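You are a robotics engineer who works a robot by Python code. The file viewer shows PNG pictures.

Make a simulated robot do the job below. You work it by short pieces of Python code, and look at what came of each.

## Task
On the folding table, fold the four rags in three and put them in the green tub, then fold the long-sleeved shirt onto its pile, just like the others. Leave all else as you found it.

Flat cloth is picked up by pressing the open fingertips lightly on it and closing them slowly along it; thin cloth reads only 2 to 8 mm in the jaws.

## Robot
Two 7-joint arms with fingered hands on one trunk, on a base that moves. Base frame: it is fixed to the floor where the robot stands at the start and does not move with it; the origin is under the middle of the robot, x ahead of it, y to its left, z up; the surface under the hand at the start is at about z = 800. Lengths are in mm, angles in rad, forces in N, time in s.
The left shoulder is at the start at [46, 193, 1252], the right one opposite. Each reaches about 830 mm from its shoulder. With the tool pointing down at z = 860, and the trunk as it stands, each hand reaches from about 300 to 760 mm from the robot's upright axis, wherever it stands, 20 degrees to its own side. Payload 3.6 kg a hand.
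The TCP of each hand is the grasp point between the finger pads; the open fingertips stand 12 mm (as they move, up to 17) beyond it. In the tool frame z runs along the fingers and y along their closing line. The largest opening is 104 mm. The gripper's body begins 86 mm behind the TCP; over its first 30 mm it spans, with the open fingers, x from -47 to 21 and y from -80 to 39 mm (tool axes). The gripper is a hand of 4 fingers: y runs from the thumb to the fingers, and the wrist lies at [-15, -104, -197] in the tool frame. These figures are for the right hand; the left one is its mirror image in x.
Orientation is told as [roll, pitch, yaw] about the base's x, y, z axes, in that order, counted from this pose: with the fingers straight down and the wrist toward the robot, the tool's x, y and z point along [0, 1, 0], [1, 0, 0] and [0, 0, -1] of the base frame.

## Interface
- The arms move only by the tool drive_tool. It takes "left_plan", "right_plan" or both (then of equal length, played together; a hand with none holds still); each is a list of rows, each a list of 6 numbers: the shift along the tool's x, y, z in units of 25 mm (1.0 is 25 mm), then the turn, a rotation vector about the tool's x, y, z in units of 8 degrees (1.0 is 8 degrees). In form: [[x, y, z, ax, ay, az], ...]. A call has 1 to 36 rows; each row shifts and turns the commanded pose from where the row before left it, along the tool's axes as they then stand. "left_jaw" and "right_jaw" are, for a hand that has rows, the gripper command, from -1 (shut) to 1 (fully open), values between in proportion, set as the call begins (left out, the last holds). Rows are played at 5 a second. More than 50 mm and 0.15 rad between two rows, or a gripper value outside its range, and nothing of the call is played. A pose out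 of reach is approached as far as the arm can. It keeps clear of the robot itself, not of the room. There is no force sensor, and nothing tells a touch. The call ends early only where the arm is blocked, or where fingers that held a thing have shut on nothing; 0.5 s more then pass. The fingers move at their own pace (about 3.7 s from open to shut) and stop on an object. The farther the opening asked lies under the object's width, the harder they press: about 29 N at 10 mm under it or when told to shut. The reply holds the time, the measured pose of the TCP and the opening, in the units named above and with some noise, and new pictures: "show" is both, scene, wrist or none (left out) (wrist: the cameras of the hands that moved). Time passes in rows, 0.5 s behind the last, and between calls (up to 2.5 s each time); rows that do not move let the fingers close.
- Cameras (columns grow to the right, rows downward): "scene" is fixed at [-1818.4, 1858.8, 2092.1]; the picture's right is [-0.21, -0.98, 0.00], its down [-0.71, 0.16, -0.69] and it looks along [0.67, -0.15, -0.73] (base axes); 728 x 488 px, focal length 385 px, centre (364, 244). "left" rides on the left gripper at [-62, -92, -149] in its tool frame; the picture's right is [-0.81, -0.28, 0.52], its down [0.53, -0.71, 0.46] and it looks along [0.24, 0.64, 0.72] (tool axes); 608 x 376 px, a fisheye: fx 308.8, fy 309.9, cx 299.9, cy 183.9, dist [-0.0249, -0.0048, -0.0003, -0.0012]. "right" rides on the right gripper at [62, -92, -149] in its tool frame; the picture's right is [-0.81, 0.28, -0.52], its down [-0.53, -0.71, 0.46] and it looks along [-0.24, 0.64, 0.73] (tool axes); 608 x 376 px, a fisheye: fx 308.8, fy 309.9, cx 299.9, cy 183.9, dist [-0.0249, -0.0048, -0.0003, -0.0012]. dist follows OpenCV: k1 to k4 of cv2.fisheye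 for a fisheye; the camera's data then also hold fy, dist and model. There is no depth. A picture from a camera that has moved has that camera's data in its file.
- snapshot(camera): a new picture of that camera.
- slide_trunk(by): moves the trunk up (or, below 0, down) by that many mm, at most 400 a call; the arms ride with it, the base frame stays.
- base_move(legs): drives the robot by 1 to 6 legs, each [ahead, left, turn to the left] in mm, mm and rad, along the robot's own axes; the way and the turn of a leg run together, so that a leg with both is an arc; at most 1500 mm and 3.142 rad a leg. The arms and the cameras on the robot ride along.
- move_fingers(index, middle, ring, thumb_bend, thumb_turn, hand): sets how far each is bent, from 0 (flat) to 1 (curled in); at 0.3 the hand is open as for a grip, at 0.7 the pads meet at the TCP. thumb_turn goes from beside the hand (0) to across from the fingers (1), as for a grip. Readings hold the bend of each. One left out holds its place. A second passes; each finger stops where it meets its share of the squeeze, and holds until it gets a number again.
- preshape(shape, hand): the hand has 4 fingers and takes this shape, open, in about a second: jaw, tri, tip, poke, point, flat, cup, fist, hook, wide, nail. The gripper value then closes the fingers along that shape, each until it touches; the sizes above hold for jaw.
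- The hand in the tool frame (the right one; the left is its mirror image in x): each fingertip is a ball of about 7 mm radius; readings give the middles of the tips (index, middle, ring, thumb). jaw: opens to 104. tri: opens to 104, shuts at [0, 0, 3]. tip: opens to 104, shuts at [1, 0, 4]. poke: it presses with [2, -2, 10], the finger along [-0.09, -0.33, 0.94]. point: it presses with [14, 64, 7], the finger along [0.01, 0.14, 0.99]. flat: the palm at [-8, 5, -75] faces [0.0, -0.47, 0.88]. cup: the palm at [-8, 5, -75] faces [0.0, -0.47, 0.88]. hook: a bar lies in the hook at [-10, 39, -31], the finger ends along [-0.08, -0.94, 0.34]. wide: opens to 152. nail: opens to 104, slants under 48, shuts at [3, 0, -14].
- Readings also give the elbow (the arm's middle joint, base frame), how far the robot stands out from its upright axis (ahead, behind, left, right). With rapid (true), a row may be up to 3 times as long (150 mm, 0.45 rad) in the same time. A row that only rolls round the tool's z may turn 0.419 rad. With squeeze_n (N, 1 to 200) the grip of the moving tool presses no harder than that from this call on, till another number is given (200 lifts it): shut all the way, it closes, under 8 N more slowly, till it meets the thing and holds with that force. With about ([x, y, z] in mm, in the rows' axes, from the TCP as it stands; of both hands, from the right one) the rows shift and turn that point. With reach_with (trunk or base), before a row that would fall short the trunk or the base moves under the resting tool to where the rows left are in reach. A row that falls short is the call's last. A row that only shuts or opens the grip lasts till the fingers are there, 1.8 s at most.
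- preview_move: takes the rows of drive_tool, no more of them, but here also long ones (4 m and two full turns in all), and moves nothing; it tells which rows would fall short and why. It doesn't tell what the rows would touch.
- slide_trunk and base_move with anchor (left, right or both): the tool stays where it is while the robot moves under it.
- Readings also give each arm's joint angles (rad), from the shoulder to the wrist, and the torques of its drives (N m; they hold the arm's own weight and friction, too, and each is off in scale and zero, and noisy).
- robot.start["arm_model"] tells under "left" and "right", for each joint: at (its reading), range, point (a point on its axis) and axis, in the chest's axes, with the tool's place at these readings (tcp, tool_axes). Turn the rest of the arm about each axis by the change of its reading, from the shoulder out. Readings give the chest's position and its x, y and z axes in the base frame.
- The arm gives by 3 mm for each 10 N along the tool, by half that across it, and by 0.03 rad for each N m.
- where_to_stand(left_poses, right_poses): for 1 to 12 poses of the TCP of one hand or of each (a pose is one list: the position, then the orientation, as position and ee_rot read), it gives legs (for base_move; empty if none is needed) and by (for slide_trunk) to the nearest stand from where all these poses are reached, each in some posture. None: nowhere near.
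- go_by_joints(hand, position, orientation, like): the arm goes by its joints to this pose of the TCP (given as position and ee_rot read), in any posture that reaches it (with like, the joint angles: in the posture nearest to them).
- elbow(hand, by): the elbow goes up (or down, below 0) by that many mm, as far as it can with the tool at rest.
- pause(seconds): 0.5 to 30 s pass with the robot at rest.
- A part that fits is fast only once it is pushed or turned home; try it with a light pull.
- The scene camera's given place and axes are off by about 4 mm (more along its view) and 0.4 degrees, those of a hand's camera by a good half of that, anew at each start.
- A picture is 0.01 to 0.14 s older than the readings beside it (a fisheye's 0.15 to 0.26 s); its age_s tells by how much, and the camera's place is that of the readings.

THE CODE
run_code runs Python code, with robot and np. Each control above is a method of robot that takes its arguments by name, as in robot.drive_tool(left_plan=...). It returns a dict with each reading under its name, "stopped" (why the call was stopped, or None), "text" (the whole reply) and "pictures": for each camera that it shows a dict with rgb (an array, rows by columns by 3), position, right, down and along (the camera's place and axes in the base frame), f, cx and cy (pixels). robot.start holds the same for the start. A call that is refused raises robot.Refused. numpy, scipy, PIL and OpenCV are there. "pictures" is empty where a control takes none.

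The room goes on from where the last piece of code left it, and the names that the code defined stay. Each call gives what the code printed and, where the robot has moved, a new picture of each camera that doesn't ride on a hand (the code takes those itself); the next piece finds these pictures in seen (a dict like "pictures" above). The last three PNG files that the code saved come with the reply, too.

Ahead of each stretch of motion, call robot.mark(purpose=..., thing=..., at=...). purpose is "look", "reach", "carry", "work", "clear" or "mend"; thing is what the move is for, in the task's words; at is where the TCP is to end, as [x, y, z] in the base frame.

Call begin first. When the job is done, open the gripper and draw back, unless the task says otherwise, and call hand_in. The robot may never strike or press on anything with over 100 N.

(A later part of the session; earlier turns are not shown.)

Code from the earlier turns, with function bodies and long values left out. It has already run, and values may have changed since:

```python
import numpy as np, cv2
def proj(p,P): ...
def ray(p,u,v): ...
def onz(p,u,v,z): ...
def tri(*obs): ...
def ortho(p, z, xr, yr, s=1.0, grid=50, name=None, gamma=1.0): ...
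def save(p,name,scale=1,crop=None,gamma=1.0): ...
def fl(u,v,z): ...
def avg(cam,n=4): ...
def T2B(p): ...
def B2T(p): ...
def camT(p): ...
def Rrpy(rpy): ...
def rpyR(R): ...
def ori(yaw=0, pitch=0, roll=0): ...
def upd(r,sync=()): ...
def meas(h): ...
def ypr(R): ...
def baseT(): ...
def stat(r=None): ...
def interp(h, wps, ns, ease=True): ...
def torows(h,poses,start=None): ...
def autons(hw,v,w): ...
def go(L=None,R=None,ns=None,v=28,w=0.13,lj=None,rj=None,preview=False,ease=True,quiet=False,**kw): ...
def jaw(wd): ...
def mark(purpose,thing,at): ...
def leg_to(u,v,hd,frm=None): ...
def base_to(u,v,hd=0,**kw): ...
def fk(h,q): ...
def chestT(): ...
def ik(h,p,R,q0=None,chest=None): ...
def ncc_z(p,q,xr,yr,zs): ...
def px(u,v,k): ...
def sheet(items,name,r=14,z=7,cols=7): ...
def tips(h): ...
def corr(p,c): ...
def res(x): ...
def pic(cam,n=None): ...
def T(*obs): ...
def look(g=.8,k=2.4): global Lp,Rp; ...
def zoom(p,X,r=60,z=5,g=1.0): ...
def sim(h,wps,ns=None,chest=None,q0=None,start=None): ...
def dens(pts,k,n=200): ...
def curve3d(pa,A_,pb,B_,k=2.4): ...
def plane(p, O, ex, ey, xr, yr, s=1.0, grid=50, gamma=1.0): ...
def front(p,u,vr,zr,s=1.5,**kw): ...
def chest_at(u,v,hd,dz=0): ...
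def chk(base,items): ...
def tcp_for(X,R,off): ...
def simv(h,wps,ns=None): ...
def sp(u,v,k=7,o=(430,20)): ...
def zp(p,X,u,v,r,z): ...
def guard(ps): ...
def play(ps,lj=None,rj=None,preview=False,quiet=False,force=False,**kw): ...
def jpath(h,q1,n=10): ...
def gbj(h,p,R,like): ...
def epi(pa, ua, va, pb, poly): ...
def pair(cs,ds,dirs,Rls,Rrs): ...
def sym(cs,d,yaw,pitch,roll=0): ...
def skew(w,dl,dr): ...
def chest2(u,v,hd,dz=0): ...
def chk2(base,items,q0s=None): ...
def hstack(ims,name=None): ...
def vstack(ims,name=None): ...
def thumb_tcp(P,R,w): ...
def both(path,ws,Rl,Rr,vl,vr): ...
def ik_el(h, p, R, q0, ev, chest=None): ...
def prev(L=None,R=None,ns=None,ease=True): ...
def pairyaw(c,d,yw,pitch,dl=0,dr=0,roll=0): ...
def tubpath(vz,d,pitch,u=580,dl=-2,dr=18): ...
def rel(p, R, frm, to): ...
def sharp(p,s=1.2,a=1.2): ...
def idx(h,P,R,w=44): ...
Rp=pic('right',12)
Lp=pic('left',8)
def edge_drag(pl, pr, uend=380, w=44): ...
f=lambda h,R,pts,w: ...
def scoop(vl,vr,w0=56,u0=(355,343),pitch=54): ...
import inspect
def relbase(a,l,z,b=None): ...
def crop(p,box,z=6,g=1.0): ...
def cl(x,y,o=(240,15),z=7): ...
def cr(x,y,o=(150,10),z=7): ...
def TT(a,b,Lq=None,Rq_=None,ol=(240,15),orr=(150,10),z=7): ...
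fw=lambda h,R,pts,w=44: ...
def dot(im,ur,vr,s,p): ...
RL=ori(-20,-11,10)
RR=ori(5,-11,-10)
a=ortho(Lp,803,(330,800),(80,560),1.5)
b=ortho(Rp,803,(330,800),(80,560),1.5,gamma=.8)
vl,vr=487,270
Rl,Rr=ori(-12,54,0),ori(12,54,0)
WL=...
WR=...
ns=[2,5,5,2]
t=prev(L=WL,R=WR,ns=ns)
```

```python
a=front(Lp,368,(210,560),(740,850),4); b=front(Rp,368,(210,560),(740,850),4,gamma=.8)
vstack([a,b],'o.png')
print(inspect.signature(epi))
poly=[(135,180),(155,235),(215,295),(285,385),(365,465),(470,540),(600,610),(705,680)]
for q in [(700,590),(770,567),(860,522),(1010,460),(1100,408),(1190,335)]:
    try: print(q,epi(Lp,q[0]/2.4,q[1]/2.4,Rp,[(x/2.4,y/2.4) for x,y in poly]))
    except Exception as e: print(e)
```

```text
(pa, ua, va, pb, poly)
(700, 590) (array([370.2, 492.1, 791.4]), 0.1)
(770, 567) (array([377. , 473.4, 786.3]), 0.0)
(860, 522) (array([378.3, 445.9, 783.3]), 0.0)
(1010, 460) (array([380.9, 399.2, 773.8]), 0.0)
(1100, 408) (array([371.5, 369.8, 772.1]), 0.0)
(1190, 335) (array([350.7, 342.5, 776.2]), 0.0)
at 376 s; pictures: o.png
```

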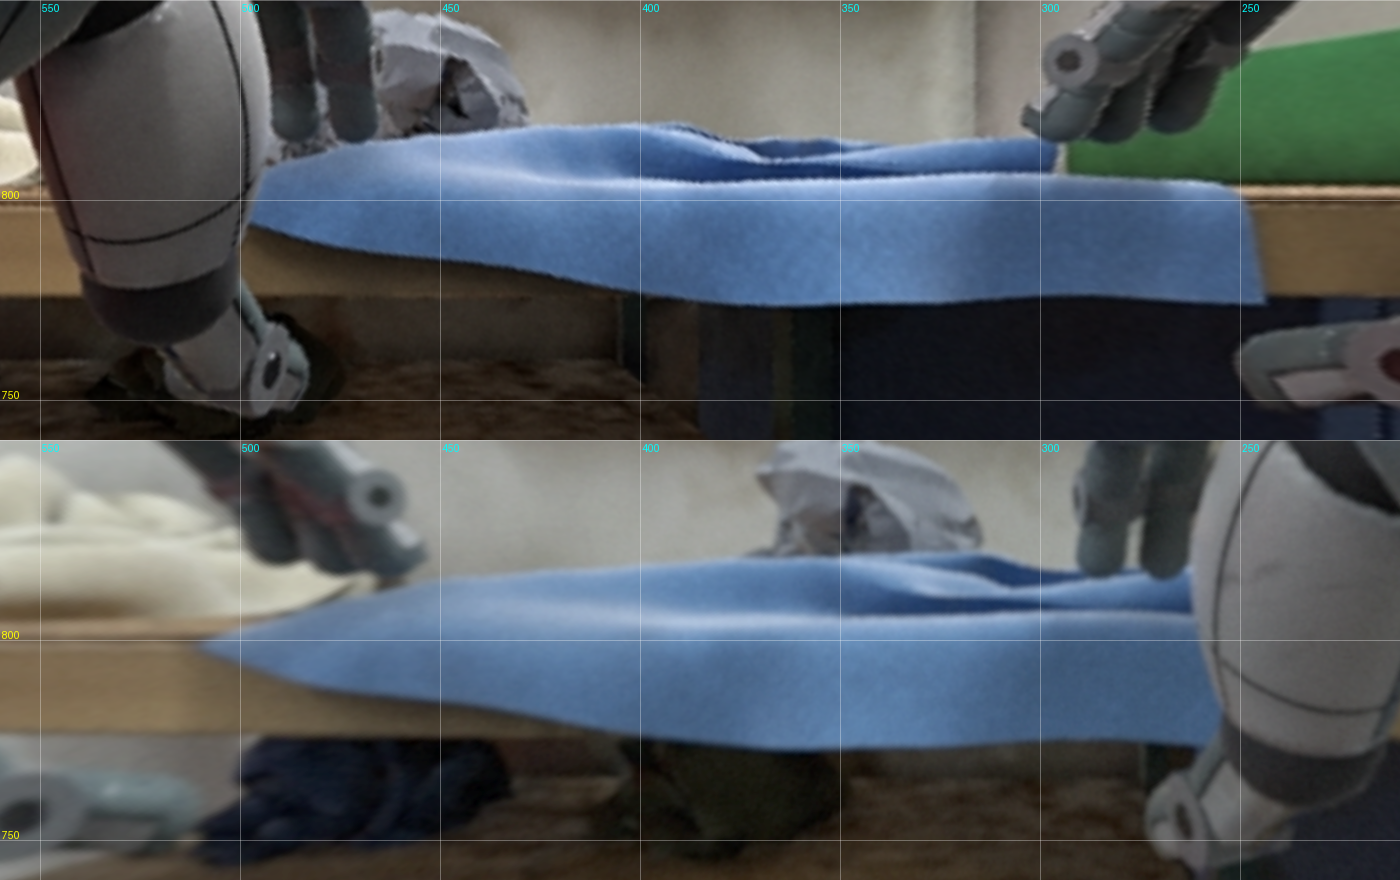

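```python
mark('reach','blue rag',(380,373,816))
Rl,Rr=ori(-12,56,0),ori(12,56,0)
vl,vr=479,269
wl,wr=both([(358,758),(374,759)],[56,56],Rl,Rr,vl,vr)
go(L=wl,R=wr,ns=[2,2],quiet=True)
ws=[46,35,24,13,2,2]
wl,_=both([(372,773),(372,785),(372,797),(374,805),(377,809),(377,809)],ws,Rl,Rr,vl,vr)
_,wr=both([(372,773),(370,785),(369,797),(370,805),(372,809),(372,809)],ws,Rl,Rr,vl,vr)
go(L=wl,R=wr,ns=[2,2,2,2,2,2],lj=-1,rj=-1,squeeze_n=15,ease=False)
look(1.0)
```

```text
left [379.4 477.9 817.7] ypr [-11.9  55.8  -0.4] err [-0.5 -0.5 -0.2] w 0.0 elbow [  40.  724. 1025.] q [ 0.46  0.83 -1.13  1.64 -1.55 -1.01  2.34]
right [375.6 269.4 818.1] ypr [12.1 55.6 -0.2] err [ 0.7 -0.2  0.2] w 0.0 elbow [ 43.  -5. 997.] q [ 0.8   0.51 -1.52  1.52 -1.4  -1.02  2.17]
t 379.7 base [-9.66800e+01  3.34085e+02 -1.23000e-01] chest [ -67.  329. 1259.]
at 380 s; pictures: scene, l.png, r.png
```

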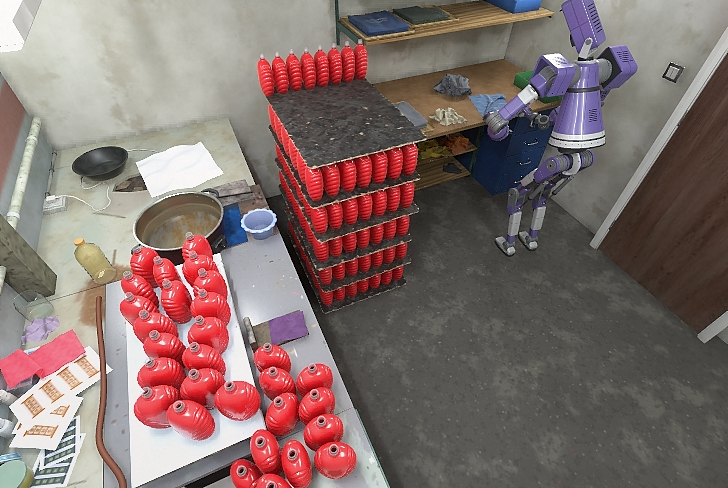

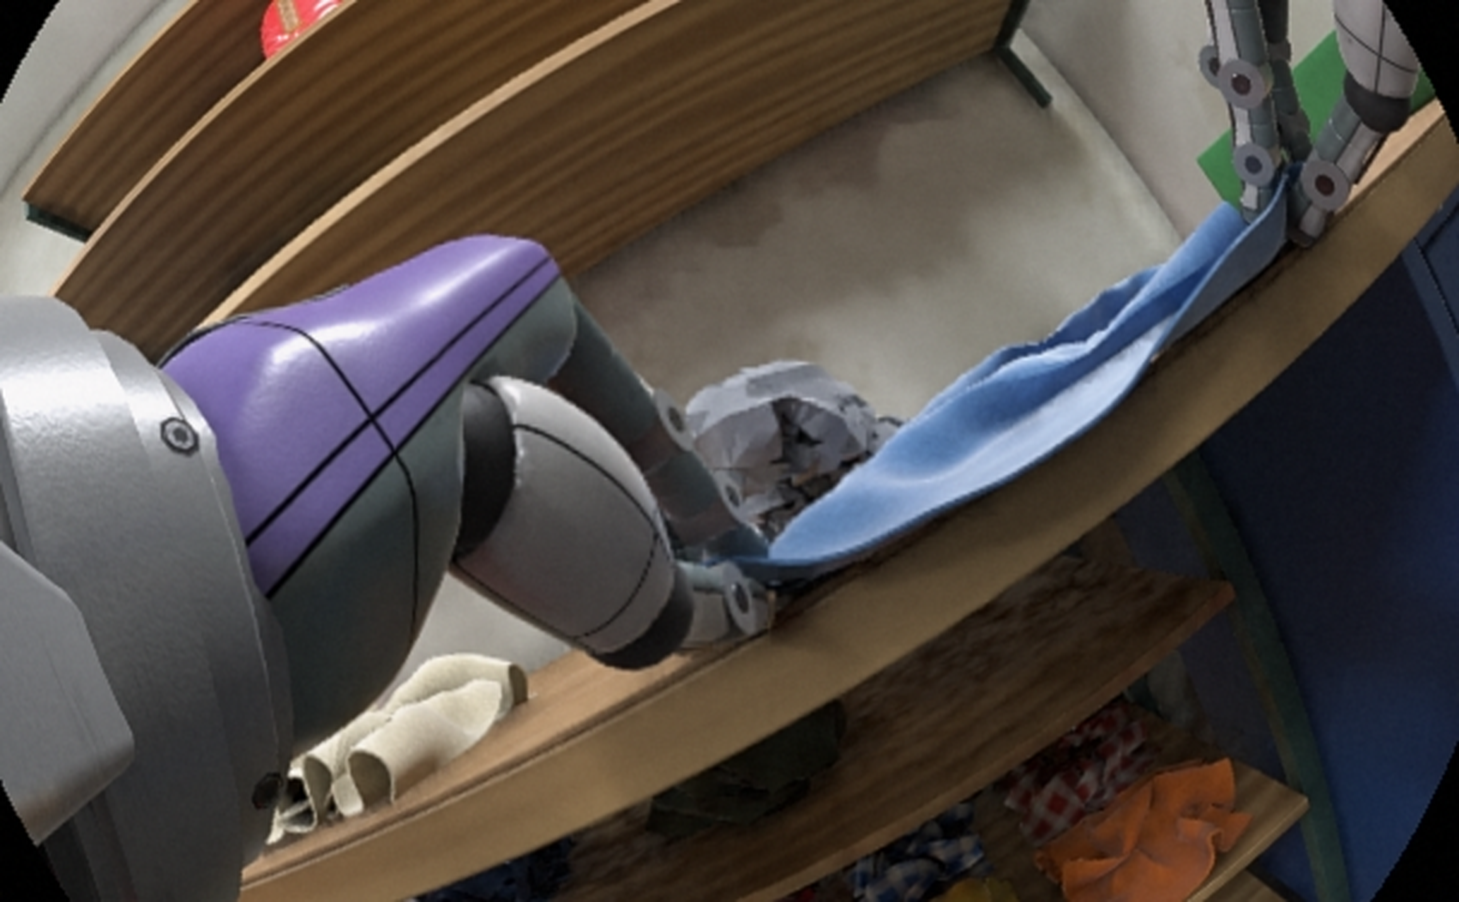

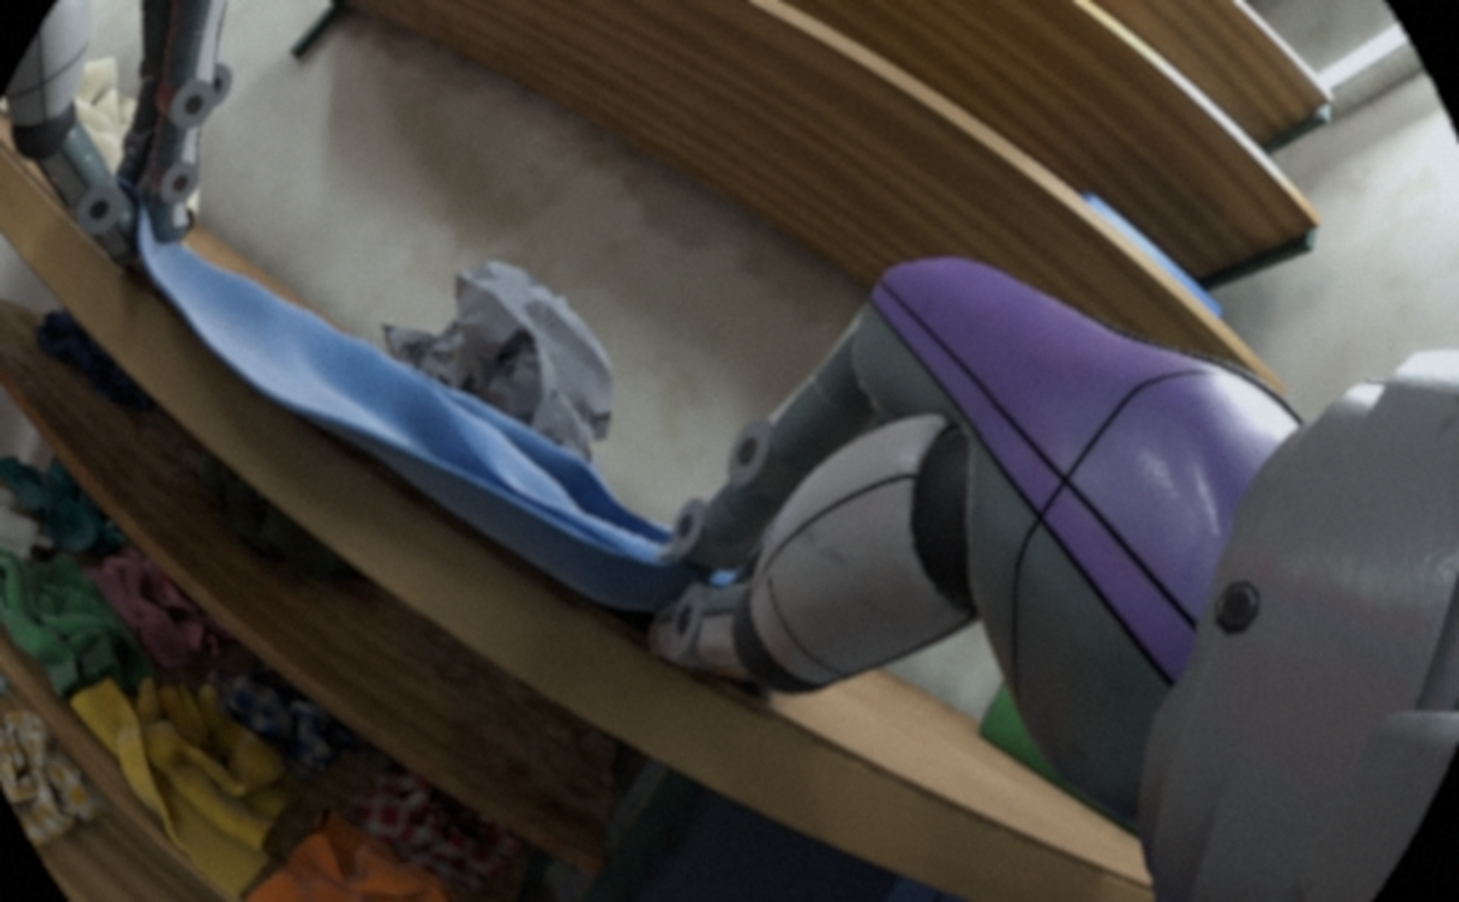

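```python
vc=370
WL,WR=sym([(412,373,890),(475,371,1070),(512,vc,1232)],[210,212,214],[12,10,8],[42,22,12],[0,3,5])
ns=[4,7,7]
t=prev(L=WL,R=WR,ns=ns); print(t[:60]); print(sim('left',WL,ns)); print(sim('right',WR,ns))
if t.startswith('every'):
    mark('work','blue rag',(512,vc,1232))
    go(L=WL,R=WR,ns=ns)
look(1.0)
```

```text
every row is in reach
left fingertips at the last pose, as n
left maxerr 0.0 q [ 1.8   0.88 -0.93  1.76  1.06 -1.46  0.74] elbow [ 218.  716. 1247.] v range 716.0 776.0 zmin 1034.0 wrist [ 416.  519. 1365.]
[ 1.80134073  0.87604607 -0.92848185  1.7608652   1.05775202 -1.45512565
  0.73937138]
right maxerr 0.0 q [ 1.97  0.4  -1.18  1.52  1.03 -1.35  0.83] elbow [ 212.    4. 1282.] v range -50.0 4.0 zmin 1002.0 wrist [ 416.  221. 1365.]
[ 1.9703623   0.40386127 -1.17504303  1.51638543  1.03001309 -1.34751983
  0.83351431]
left [ 512.4  475.5 1231.7] ypr [-8.  11.8 -5. ] err [ 0.4 -1.5 -0.3] w 0.0 elbow [ 220.  714. 1244.] q [ 1.79  0.87 -0.92  1.76  1.05 -1.47  0.74]
right [ 512.9  263.6 1232.1] ypr [ 8.1 12.   5.2] err [0.9 0.6 0.1] w 0.0 elbow [ 213.    6. 1277.] q [ 1.96  0.4  -1.15  1.51  1.02 -1.36  0.82]
t 383.9 base [-9.66610e+01  3.34183e+02 -1.23000e-01] chest [ -66.  330. 1258.]
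at 384 s; pictures: scene, l.png, r.png
```

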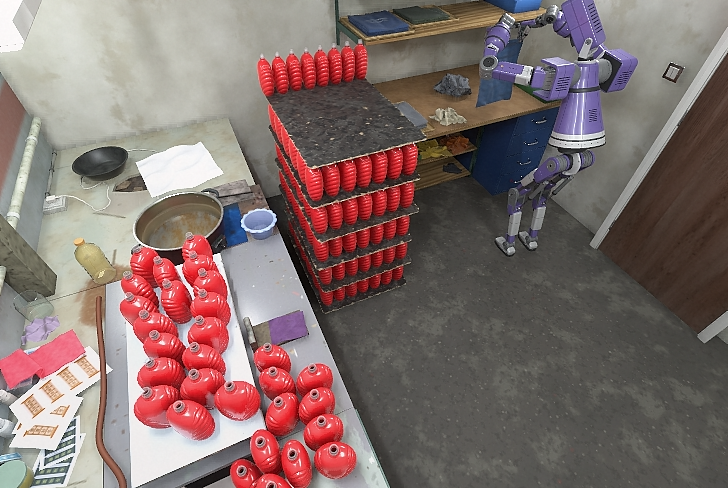

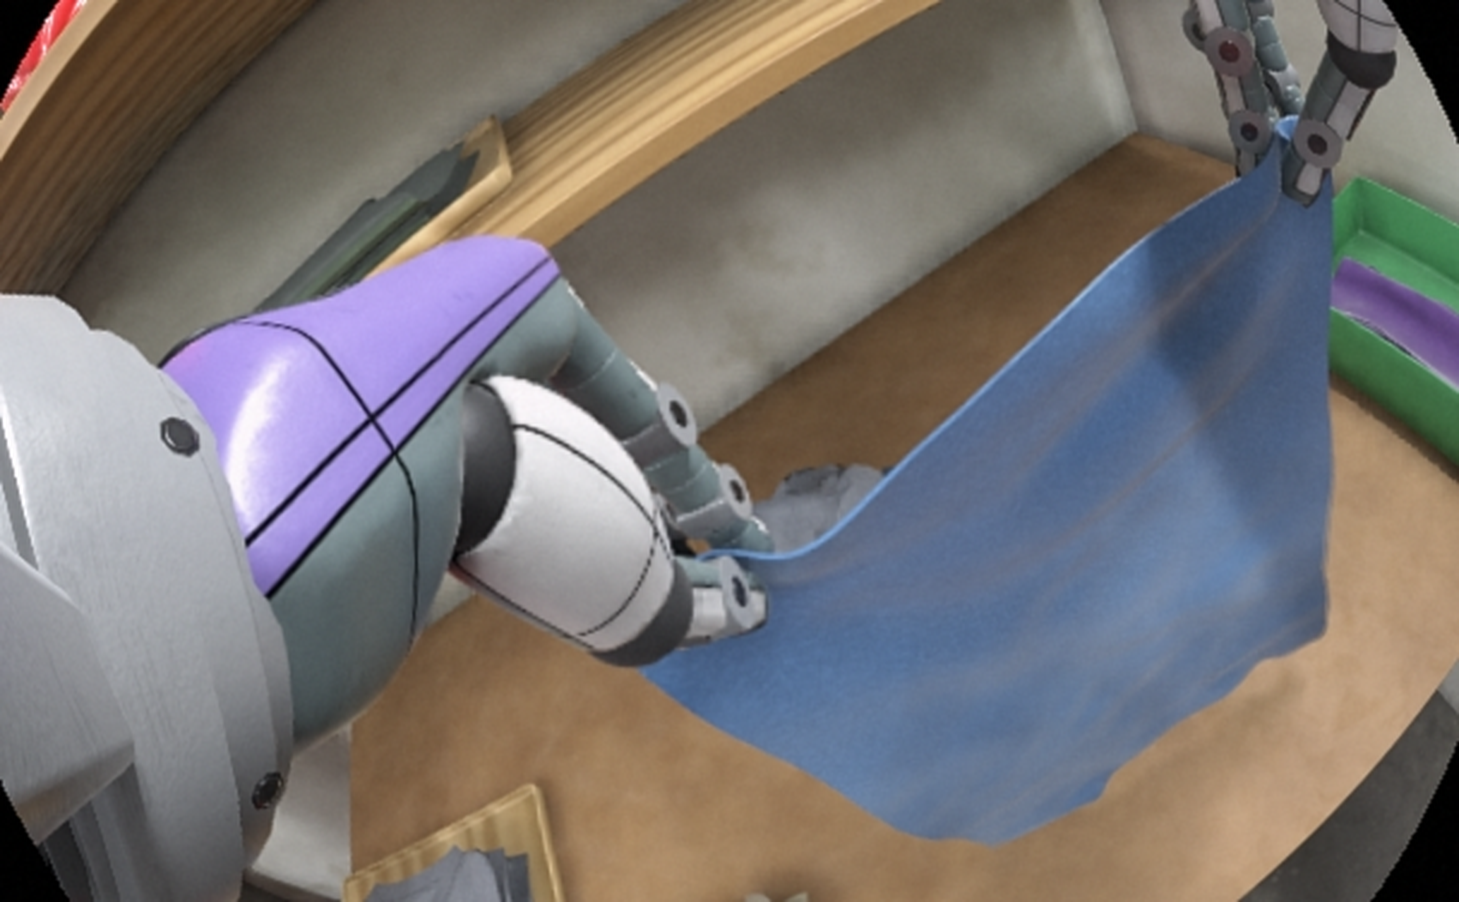

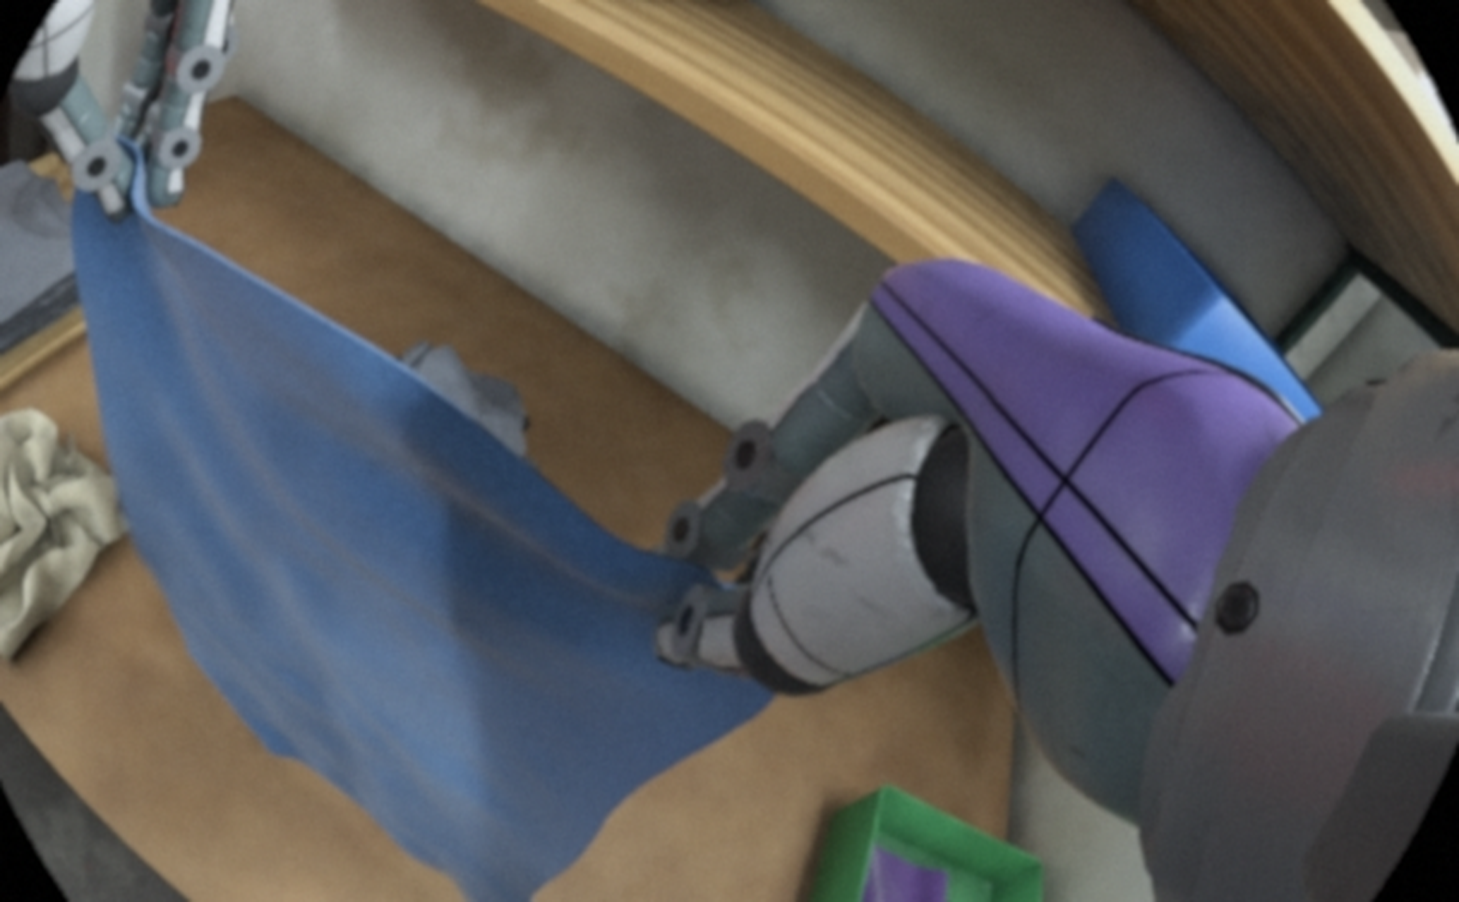

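```python
S=seen['scene'] if 'scene' in seen else None
print('hemL',T((Lp,997,845,2.4),(Rp,275,752,2.4)))
print('mid',T((Lp,1103,797,2.4),(Rp,330,785,2.4)))
Sp=pic('scene')
a=front(Lp,505,(180,560),(780,1280),1.6); b=front(Rp,505,(180,560),(780,1280),1.6,gamma=.8); c=front(Sp,505,(180,560),(780,1280),1.6,gamma=.8)
hstack([a,b,c],'o.png')
```

```text
hemL (array([656.1, 507.3, 291.7]), [13.4, 13.4])
mid (array([568.7, 377.5, 610.4]), [7.4, 7.4])
at 387 s; pictures: o.png
```

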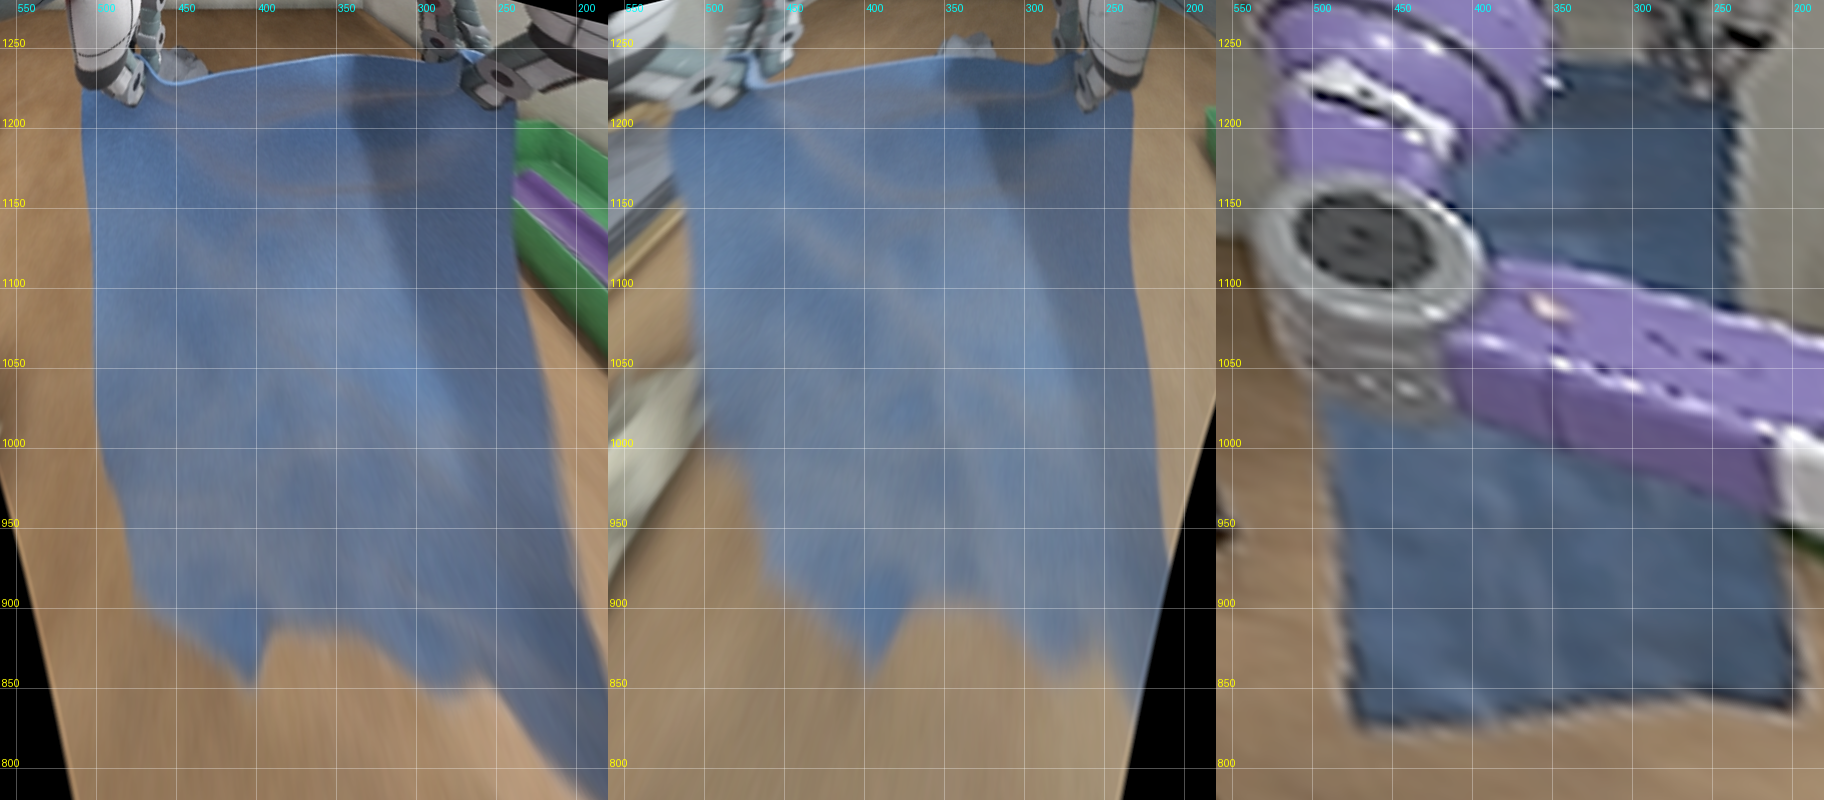

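```python
def sp(u,v,z): 
    q=proj(Sp,np.array([u,v,z],float)); return np.array(q).ravel()[:2]
hl=sp(505,472,826); hr=sp(505,195,835); print(hl,hr)
print('L',T((Lp,997,845,2.4),(Sp,*hl,1)))
print('L',T((Lp,997,845,2.4),(Rp,195,665,2.4)))
print('R',T((Lp,1325,635,2.4),(Sp,*hr,1)))
print('notch',T((Lp,1103,797,2.4),(Rp,275,752,2.4)))
print('n2',T((Lp,1258,662,2.4),(Rp,450,872,2.4)))
crop(Sp,(465,30,535,115),10,.7).save('o.png')
```

```text
[476.67318378 107.97527805] [509.98535911  99.1379204 ]
L (array([519.4, 471.4, 823.2]), [9.5, 9.5])
L (array([517.8, 475.5, 859.2]), [0.5, 0.5])
R (array([486.9, 205.9, 845.7]), [5.5, 5.5])
notch (array([511.5, 397.7, 832.9]), [3.2, 3.2])
n2 (array([512.9, 250.6, 837.8]), [3.4, 3.4])
at 387 s; pictures: o.png
```

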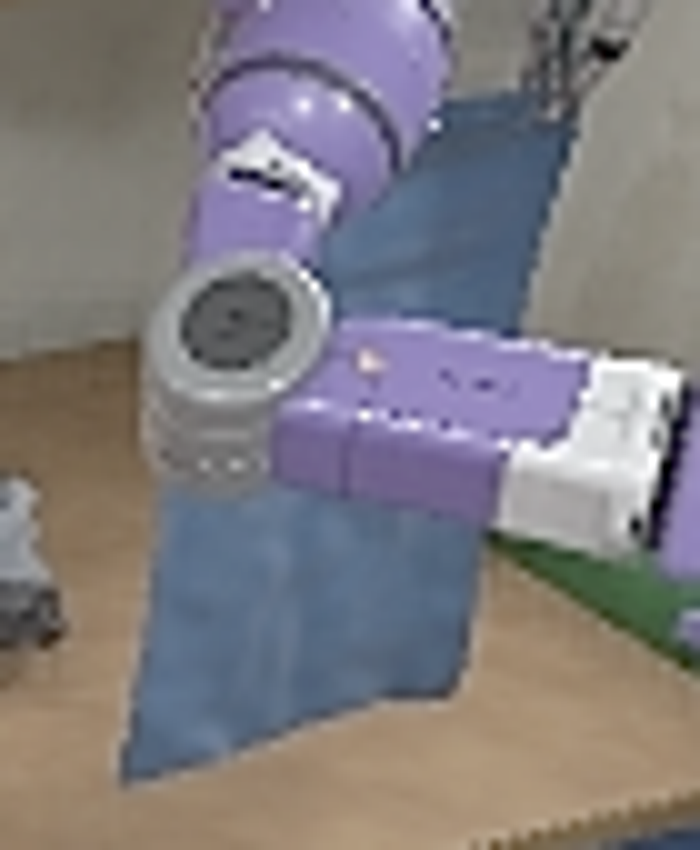

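```python
mark('work','blue rag',(378,vc,1100))
pth=[(517,1207),(487,1192),(454,1188),(418,1142),(378,1102)]
W=skew(sym([(u,vc,z) for u,z in pth],214,8,[12,12,12,14,16],5),(0,0,9),(0,0,-9))
ns=[3,3,3,4,4]
t=prev(L=W[0],R=W[1],ns=ns); print(t[:60]); print(sim('left',W[0],ns)); print(sim('right',W[1],ns))
if t.startswith('every'):
    go(L=W[0],R=W[1],ns=ns)
look(1.0)
a=ortho(Lp,803,(330,620),(150,560),1.8); b=ortho(Rp,803,(330,620),(150,560),1.8,gamma=.8)
hstack([a,b],'o.png')
```

```text
every row is in reach
left fingertips at the last pose, as n
left maxerr 0.0 q [ 1.42  1.25 -0.95  2.46  0.78 -1.31  1.19] elbow [ 122.  792. 1210.] v range 715.0 792.0 zmin 1210.0 wrist [ 273.  520. 1237.]
[ 1.41589552  1.25308889 -0.95143014  2.46385657  0.78443066 -1.30644635
  1.18675556]
right maxerr 0.0 q [ 1.64  0.67 -1.28  2.26  0.62 -1.43  1.27] elbow [ 162.  -65. 1190.] v range -65.0 5.0 zmin 1190.0 wrist [ 273.  220. 1219.]
[ 1.63705172  0.67100888 -1.2783958   2.26278798  0.62475372 -1.42675531
  1.27253   ]
left [ 378.4  476.7 1110.5] ypr [-8.1 15.9 -4.8] err [ 0.4 -0.3 -0.5] w 0.0 elbow [ 123.  790. 1206.] q [ 1.38  1.24 -0.92  2.46  0.78 -1.32  1.17]
right [ 379.1  263.  1094.1] ypr [ 7.8 15.9  5.1] err [ 1.1 -0.   1.1] w 0.0 elbow [ 163.  -64. 1191.] q [ 1.64  0.67 -1.28  2.26  0.63 -1.43  1.27]
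t 391.3 base [-9.66610e+01  3.34183e+02 -1.23000e-01] chest [ -67.  330. 1259.]
at 392 s; pictures: scene, l.png, r.png, o.png
```

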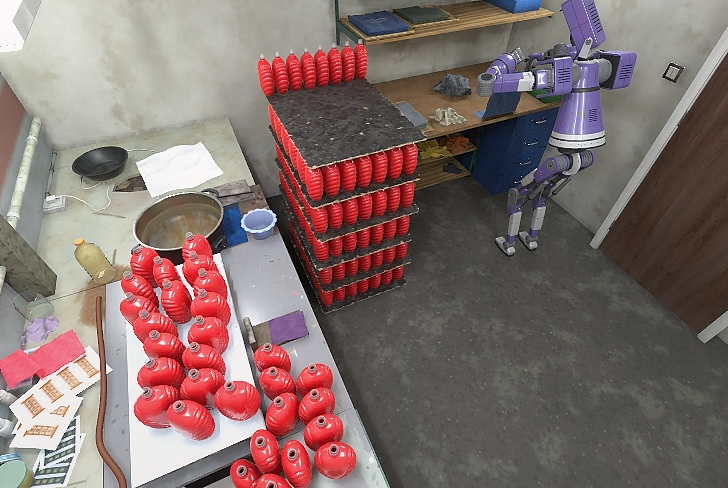

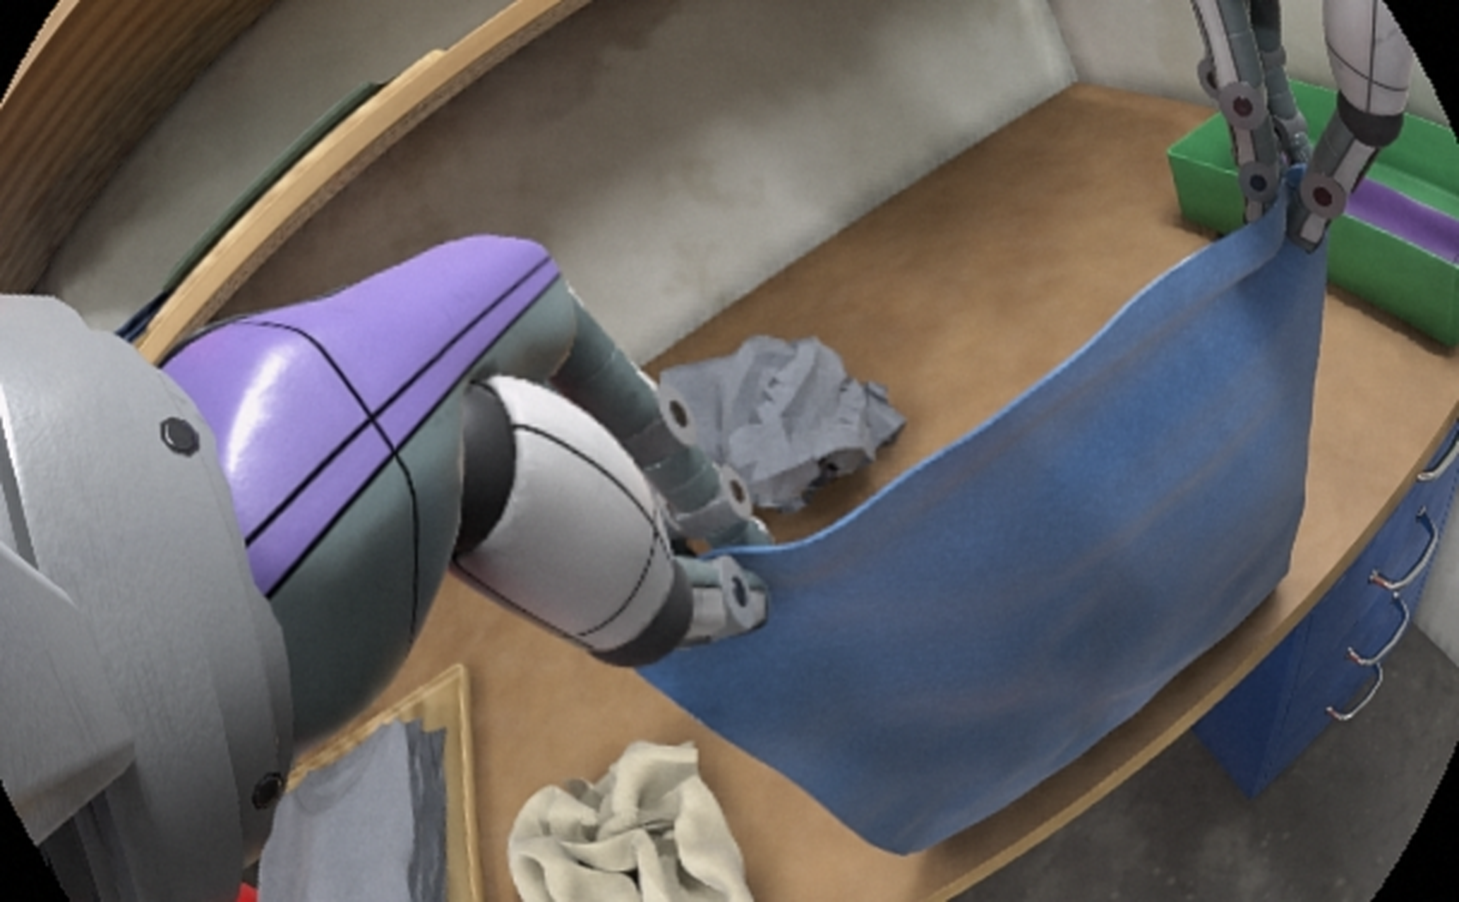

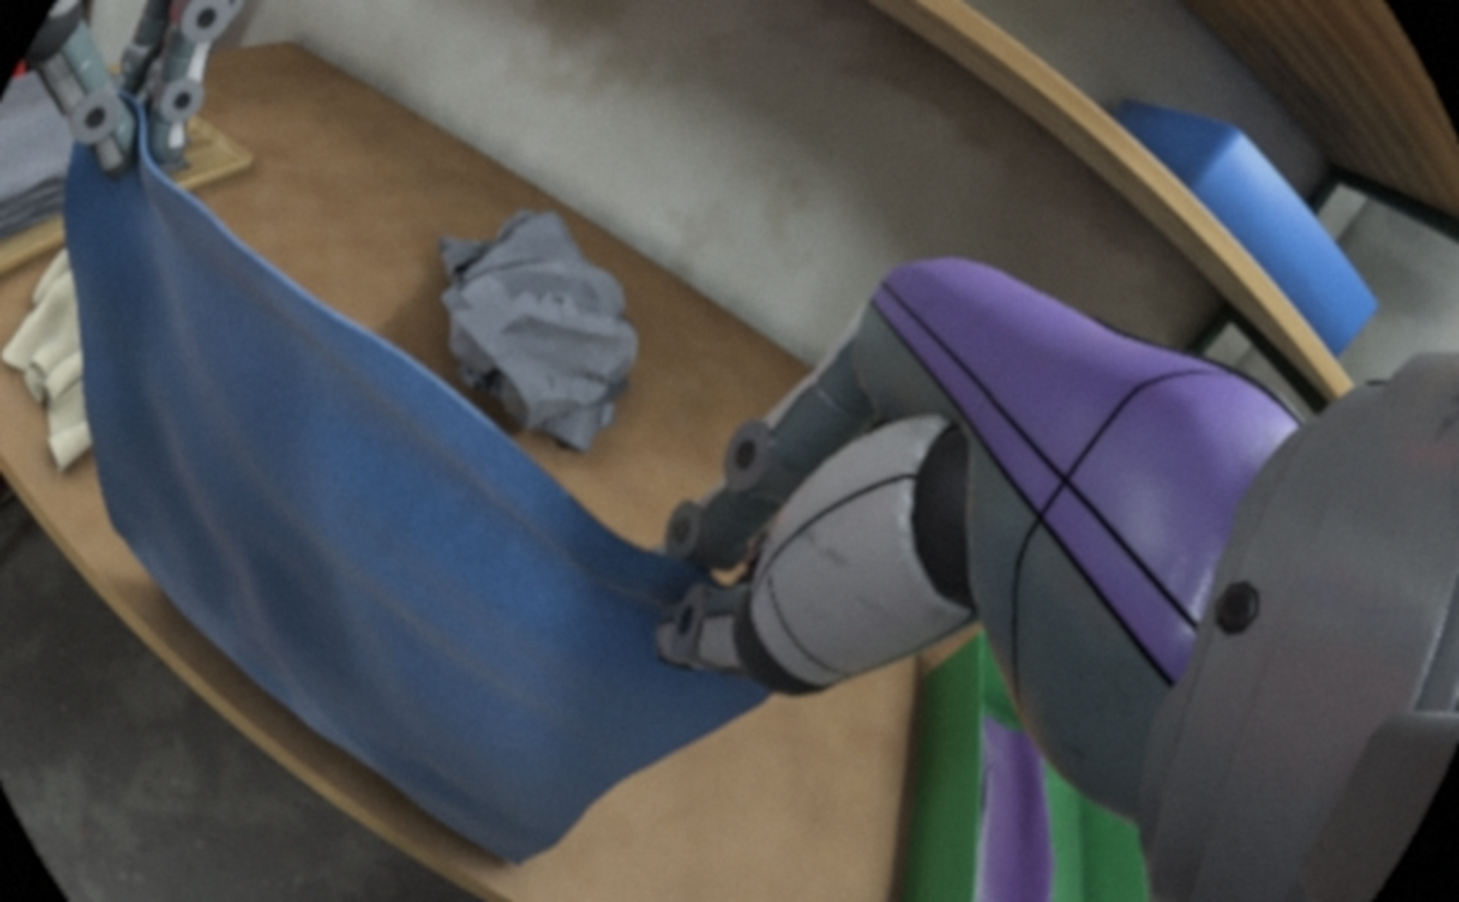

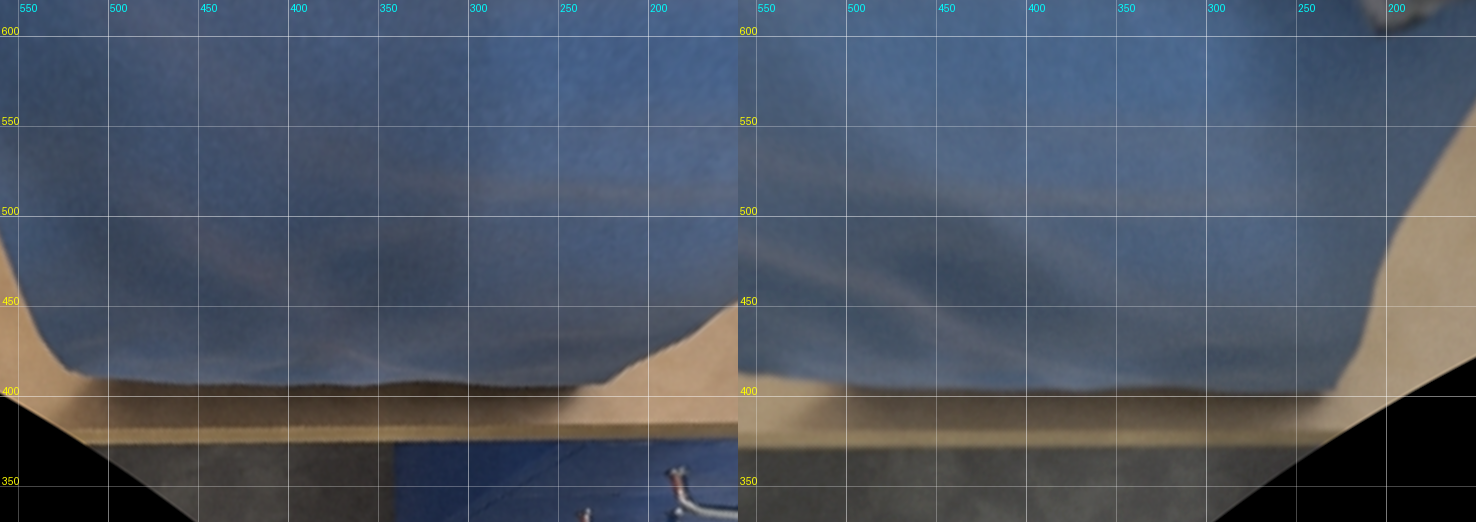

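```python
Sp=pic('scene')
a=ortho(Sp,803,(330,620),(150,650),2.2,gamma=.7)
hstack([a,crop(Sp,(465,70,535,125),11,.7)],'o.png')
```

```text
at 392 s; pictures: o.png
```

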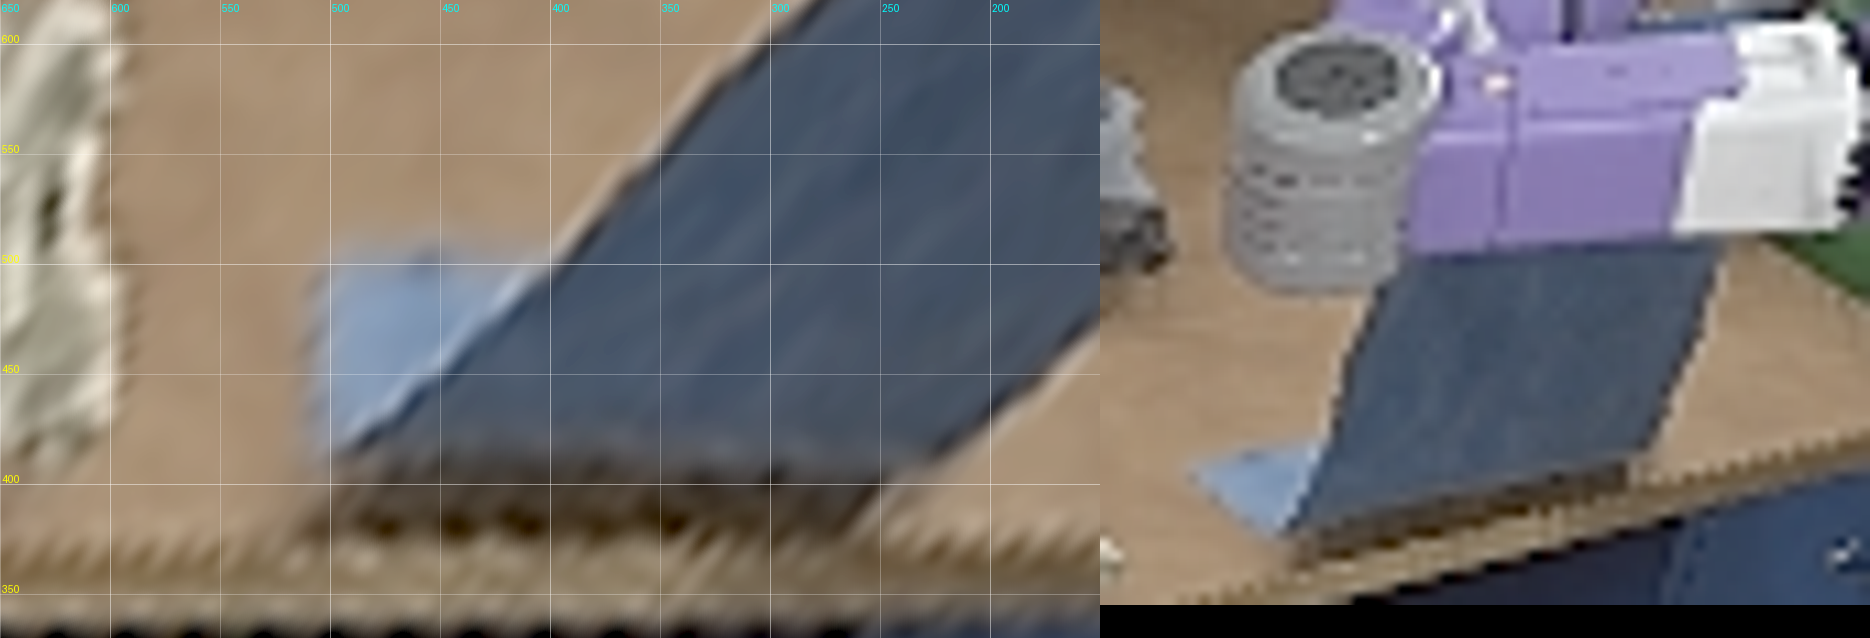

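```python
pth=[(376,1130),(374,1153)]
W=skew(sym([(u,vc,z) for u,z in pth],214,8,[18,20],5),(0,0,9),(0,0,-9))
ns=[2,3]
t=prev(L=W[0],R=W[1],ns=ns); print(t[:60]); print(sim('left',W[0],ns))
if t.startswith('every'):
    go(L=W[0],R=W[1],ns=ns)
look(1.0); Sp=pic('scene')
a=ortho(Sp,803,(330,620),(150,650),1.6,gamma=.7);b=ortho(Lp,803,(330,620),(150,650),1.6)
hstack([a,b],'o.png')
```

```text
every row is in reach
left fingertips at the last pose, as n
left maxerr 0.0 q [ 1.48  1.25 -0.84  2.49  0.87 -1.38  1.17] elbow [ 125.  792. 1220.] v range 791.0 792.0 zmin 1209.0 wrist [ 260.  522. 1280.]
[ 1.47725664  1.24768063 -0.84165188  2.49291956  0.86873176 -1.37709432
  1.16504923]
left [ 373.8  476.6 1161.8] ypr [-8.  19.8 -5. ] err [-0.2 -0.4 -0.2] w 0.0 elbow [ 124.  792. 1224.] q [ 1.51  1.25 -0.88  2.49  0.87 -1.37  1.17]
right [ 374.7  263.3 1145.1] ypr [ 7.7 19.7  5.2] err [0.7 0.3 1.1] w 0.0 elbow [ 166.  -66. 1215.] q [ 1.72  0.67 -1.22  2.3   0.68 -1.48  1.28]
t 393.0 base [-9.66610e+01  3.34183e+02 -1.23000e-01] chest [ -67.  330. 1260.]
at 394 s; pictures: scene, l.png, r.png, o.png
```

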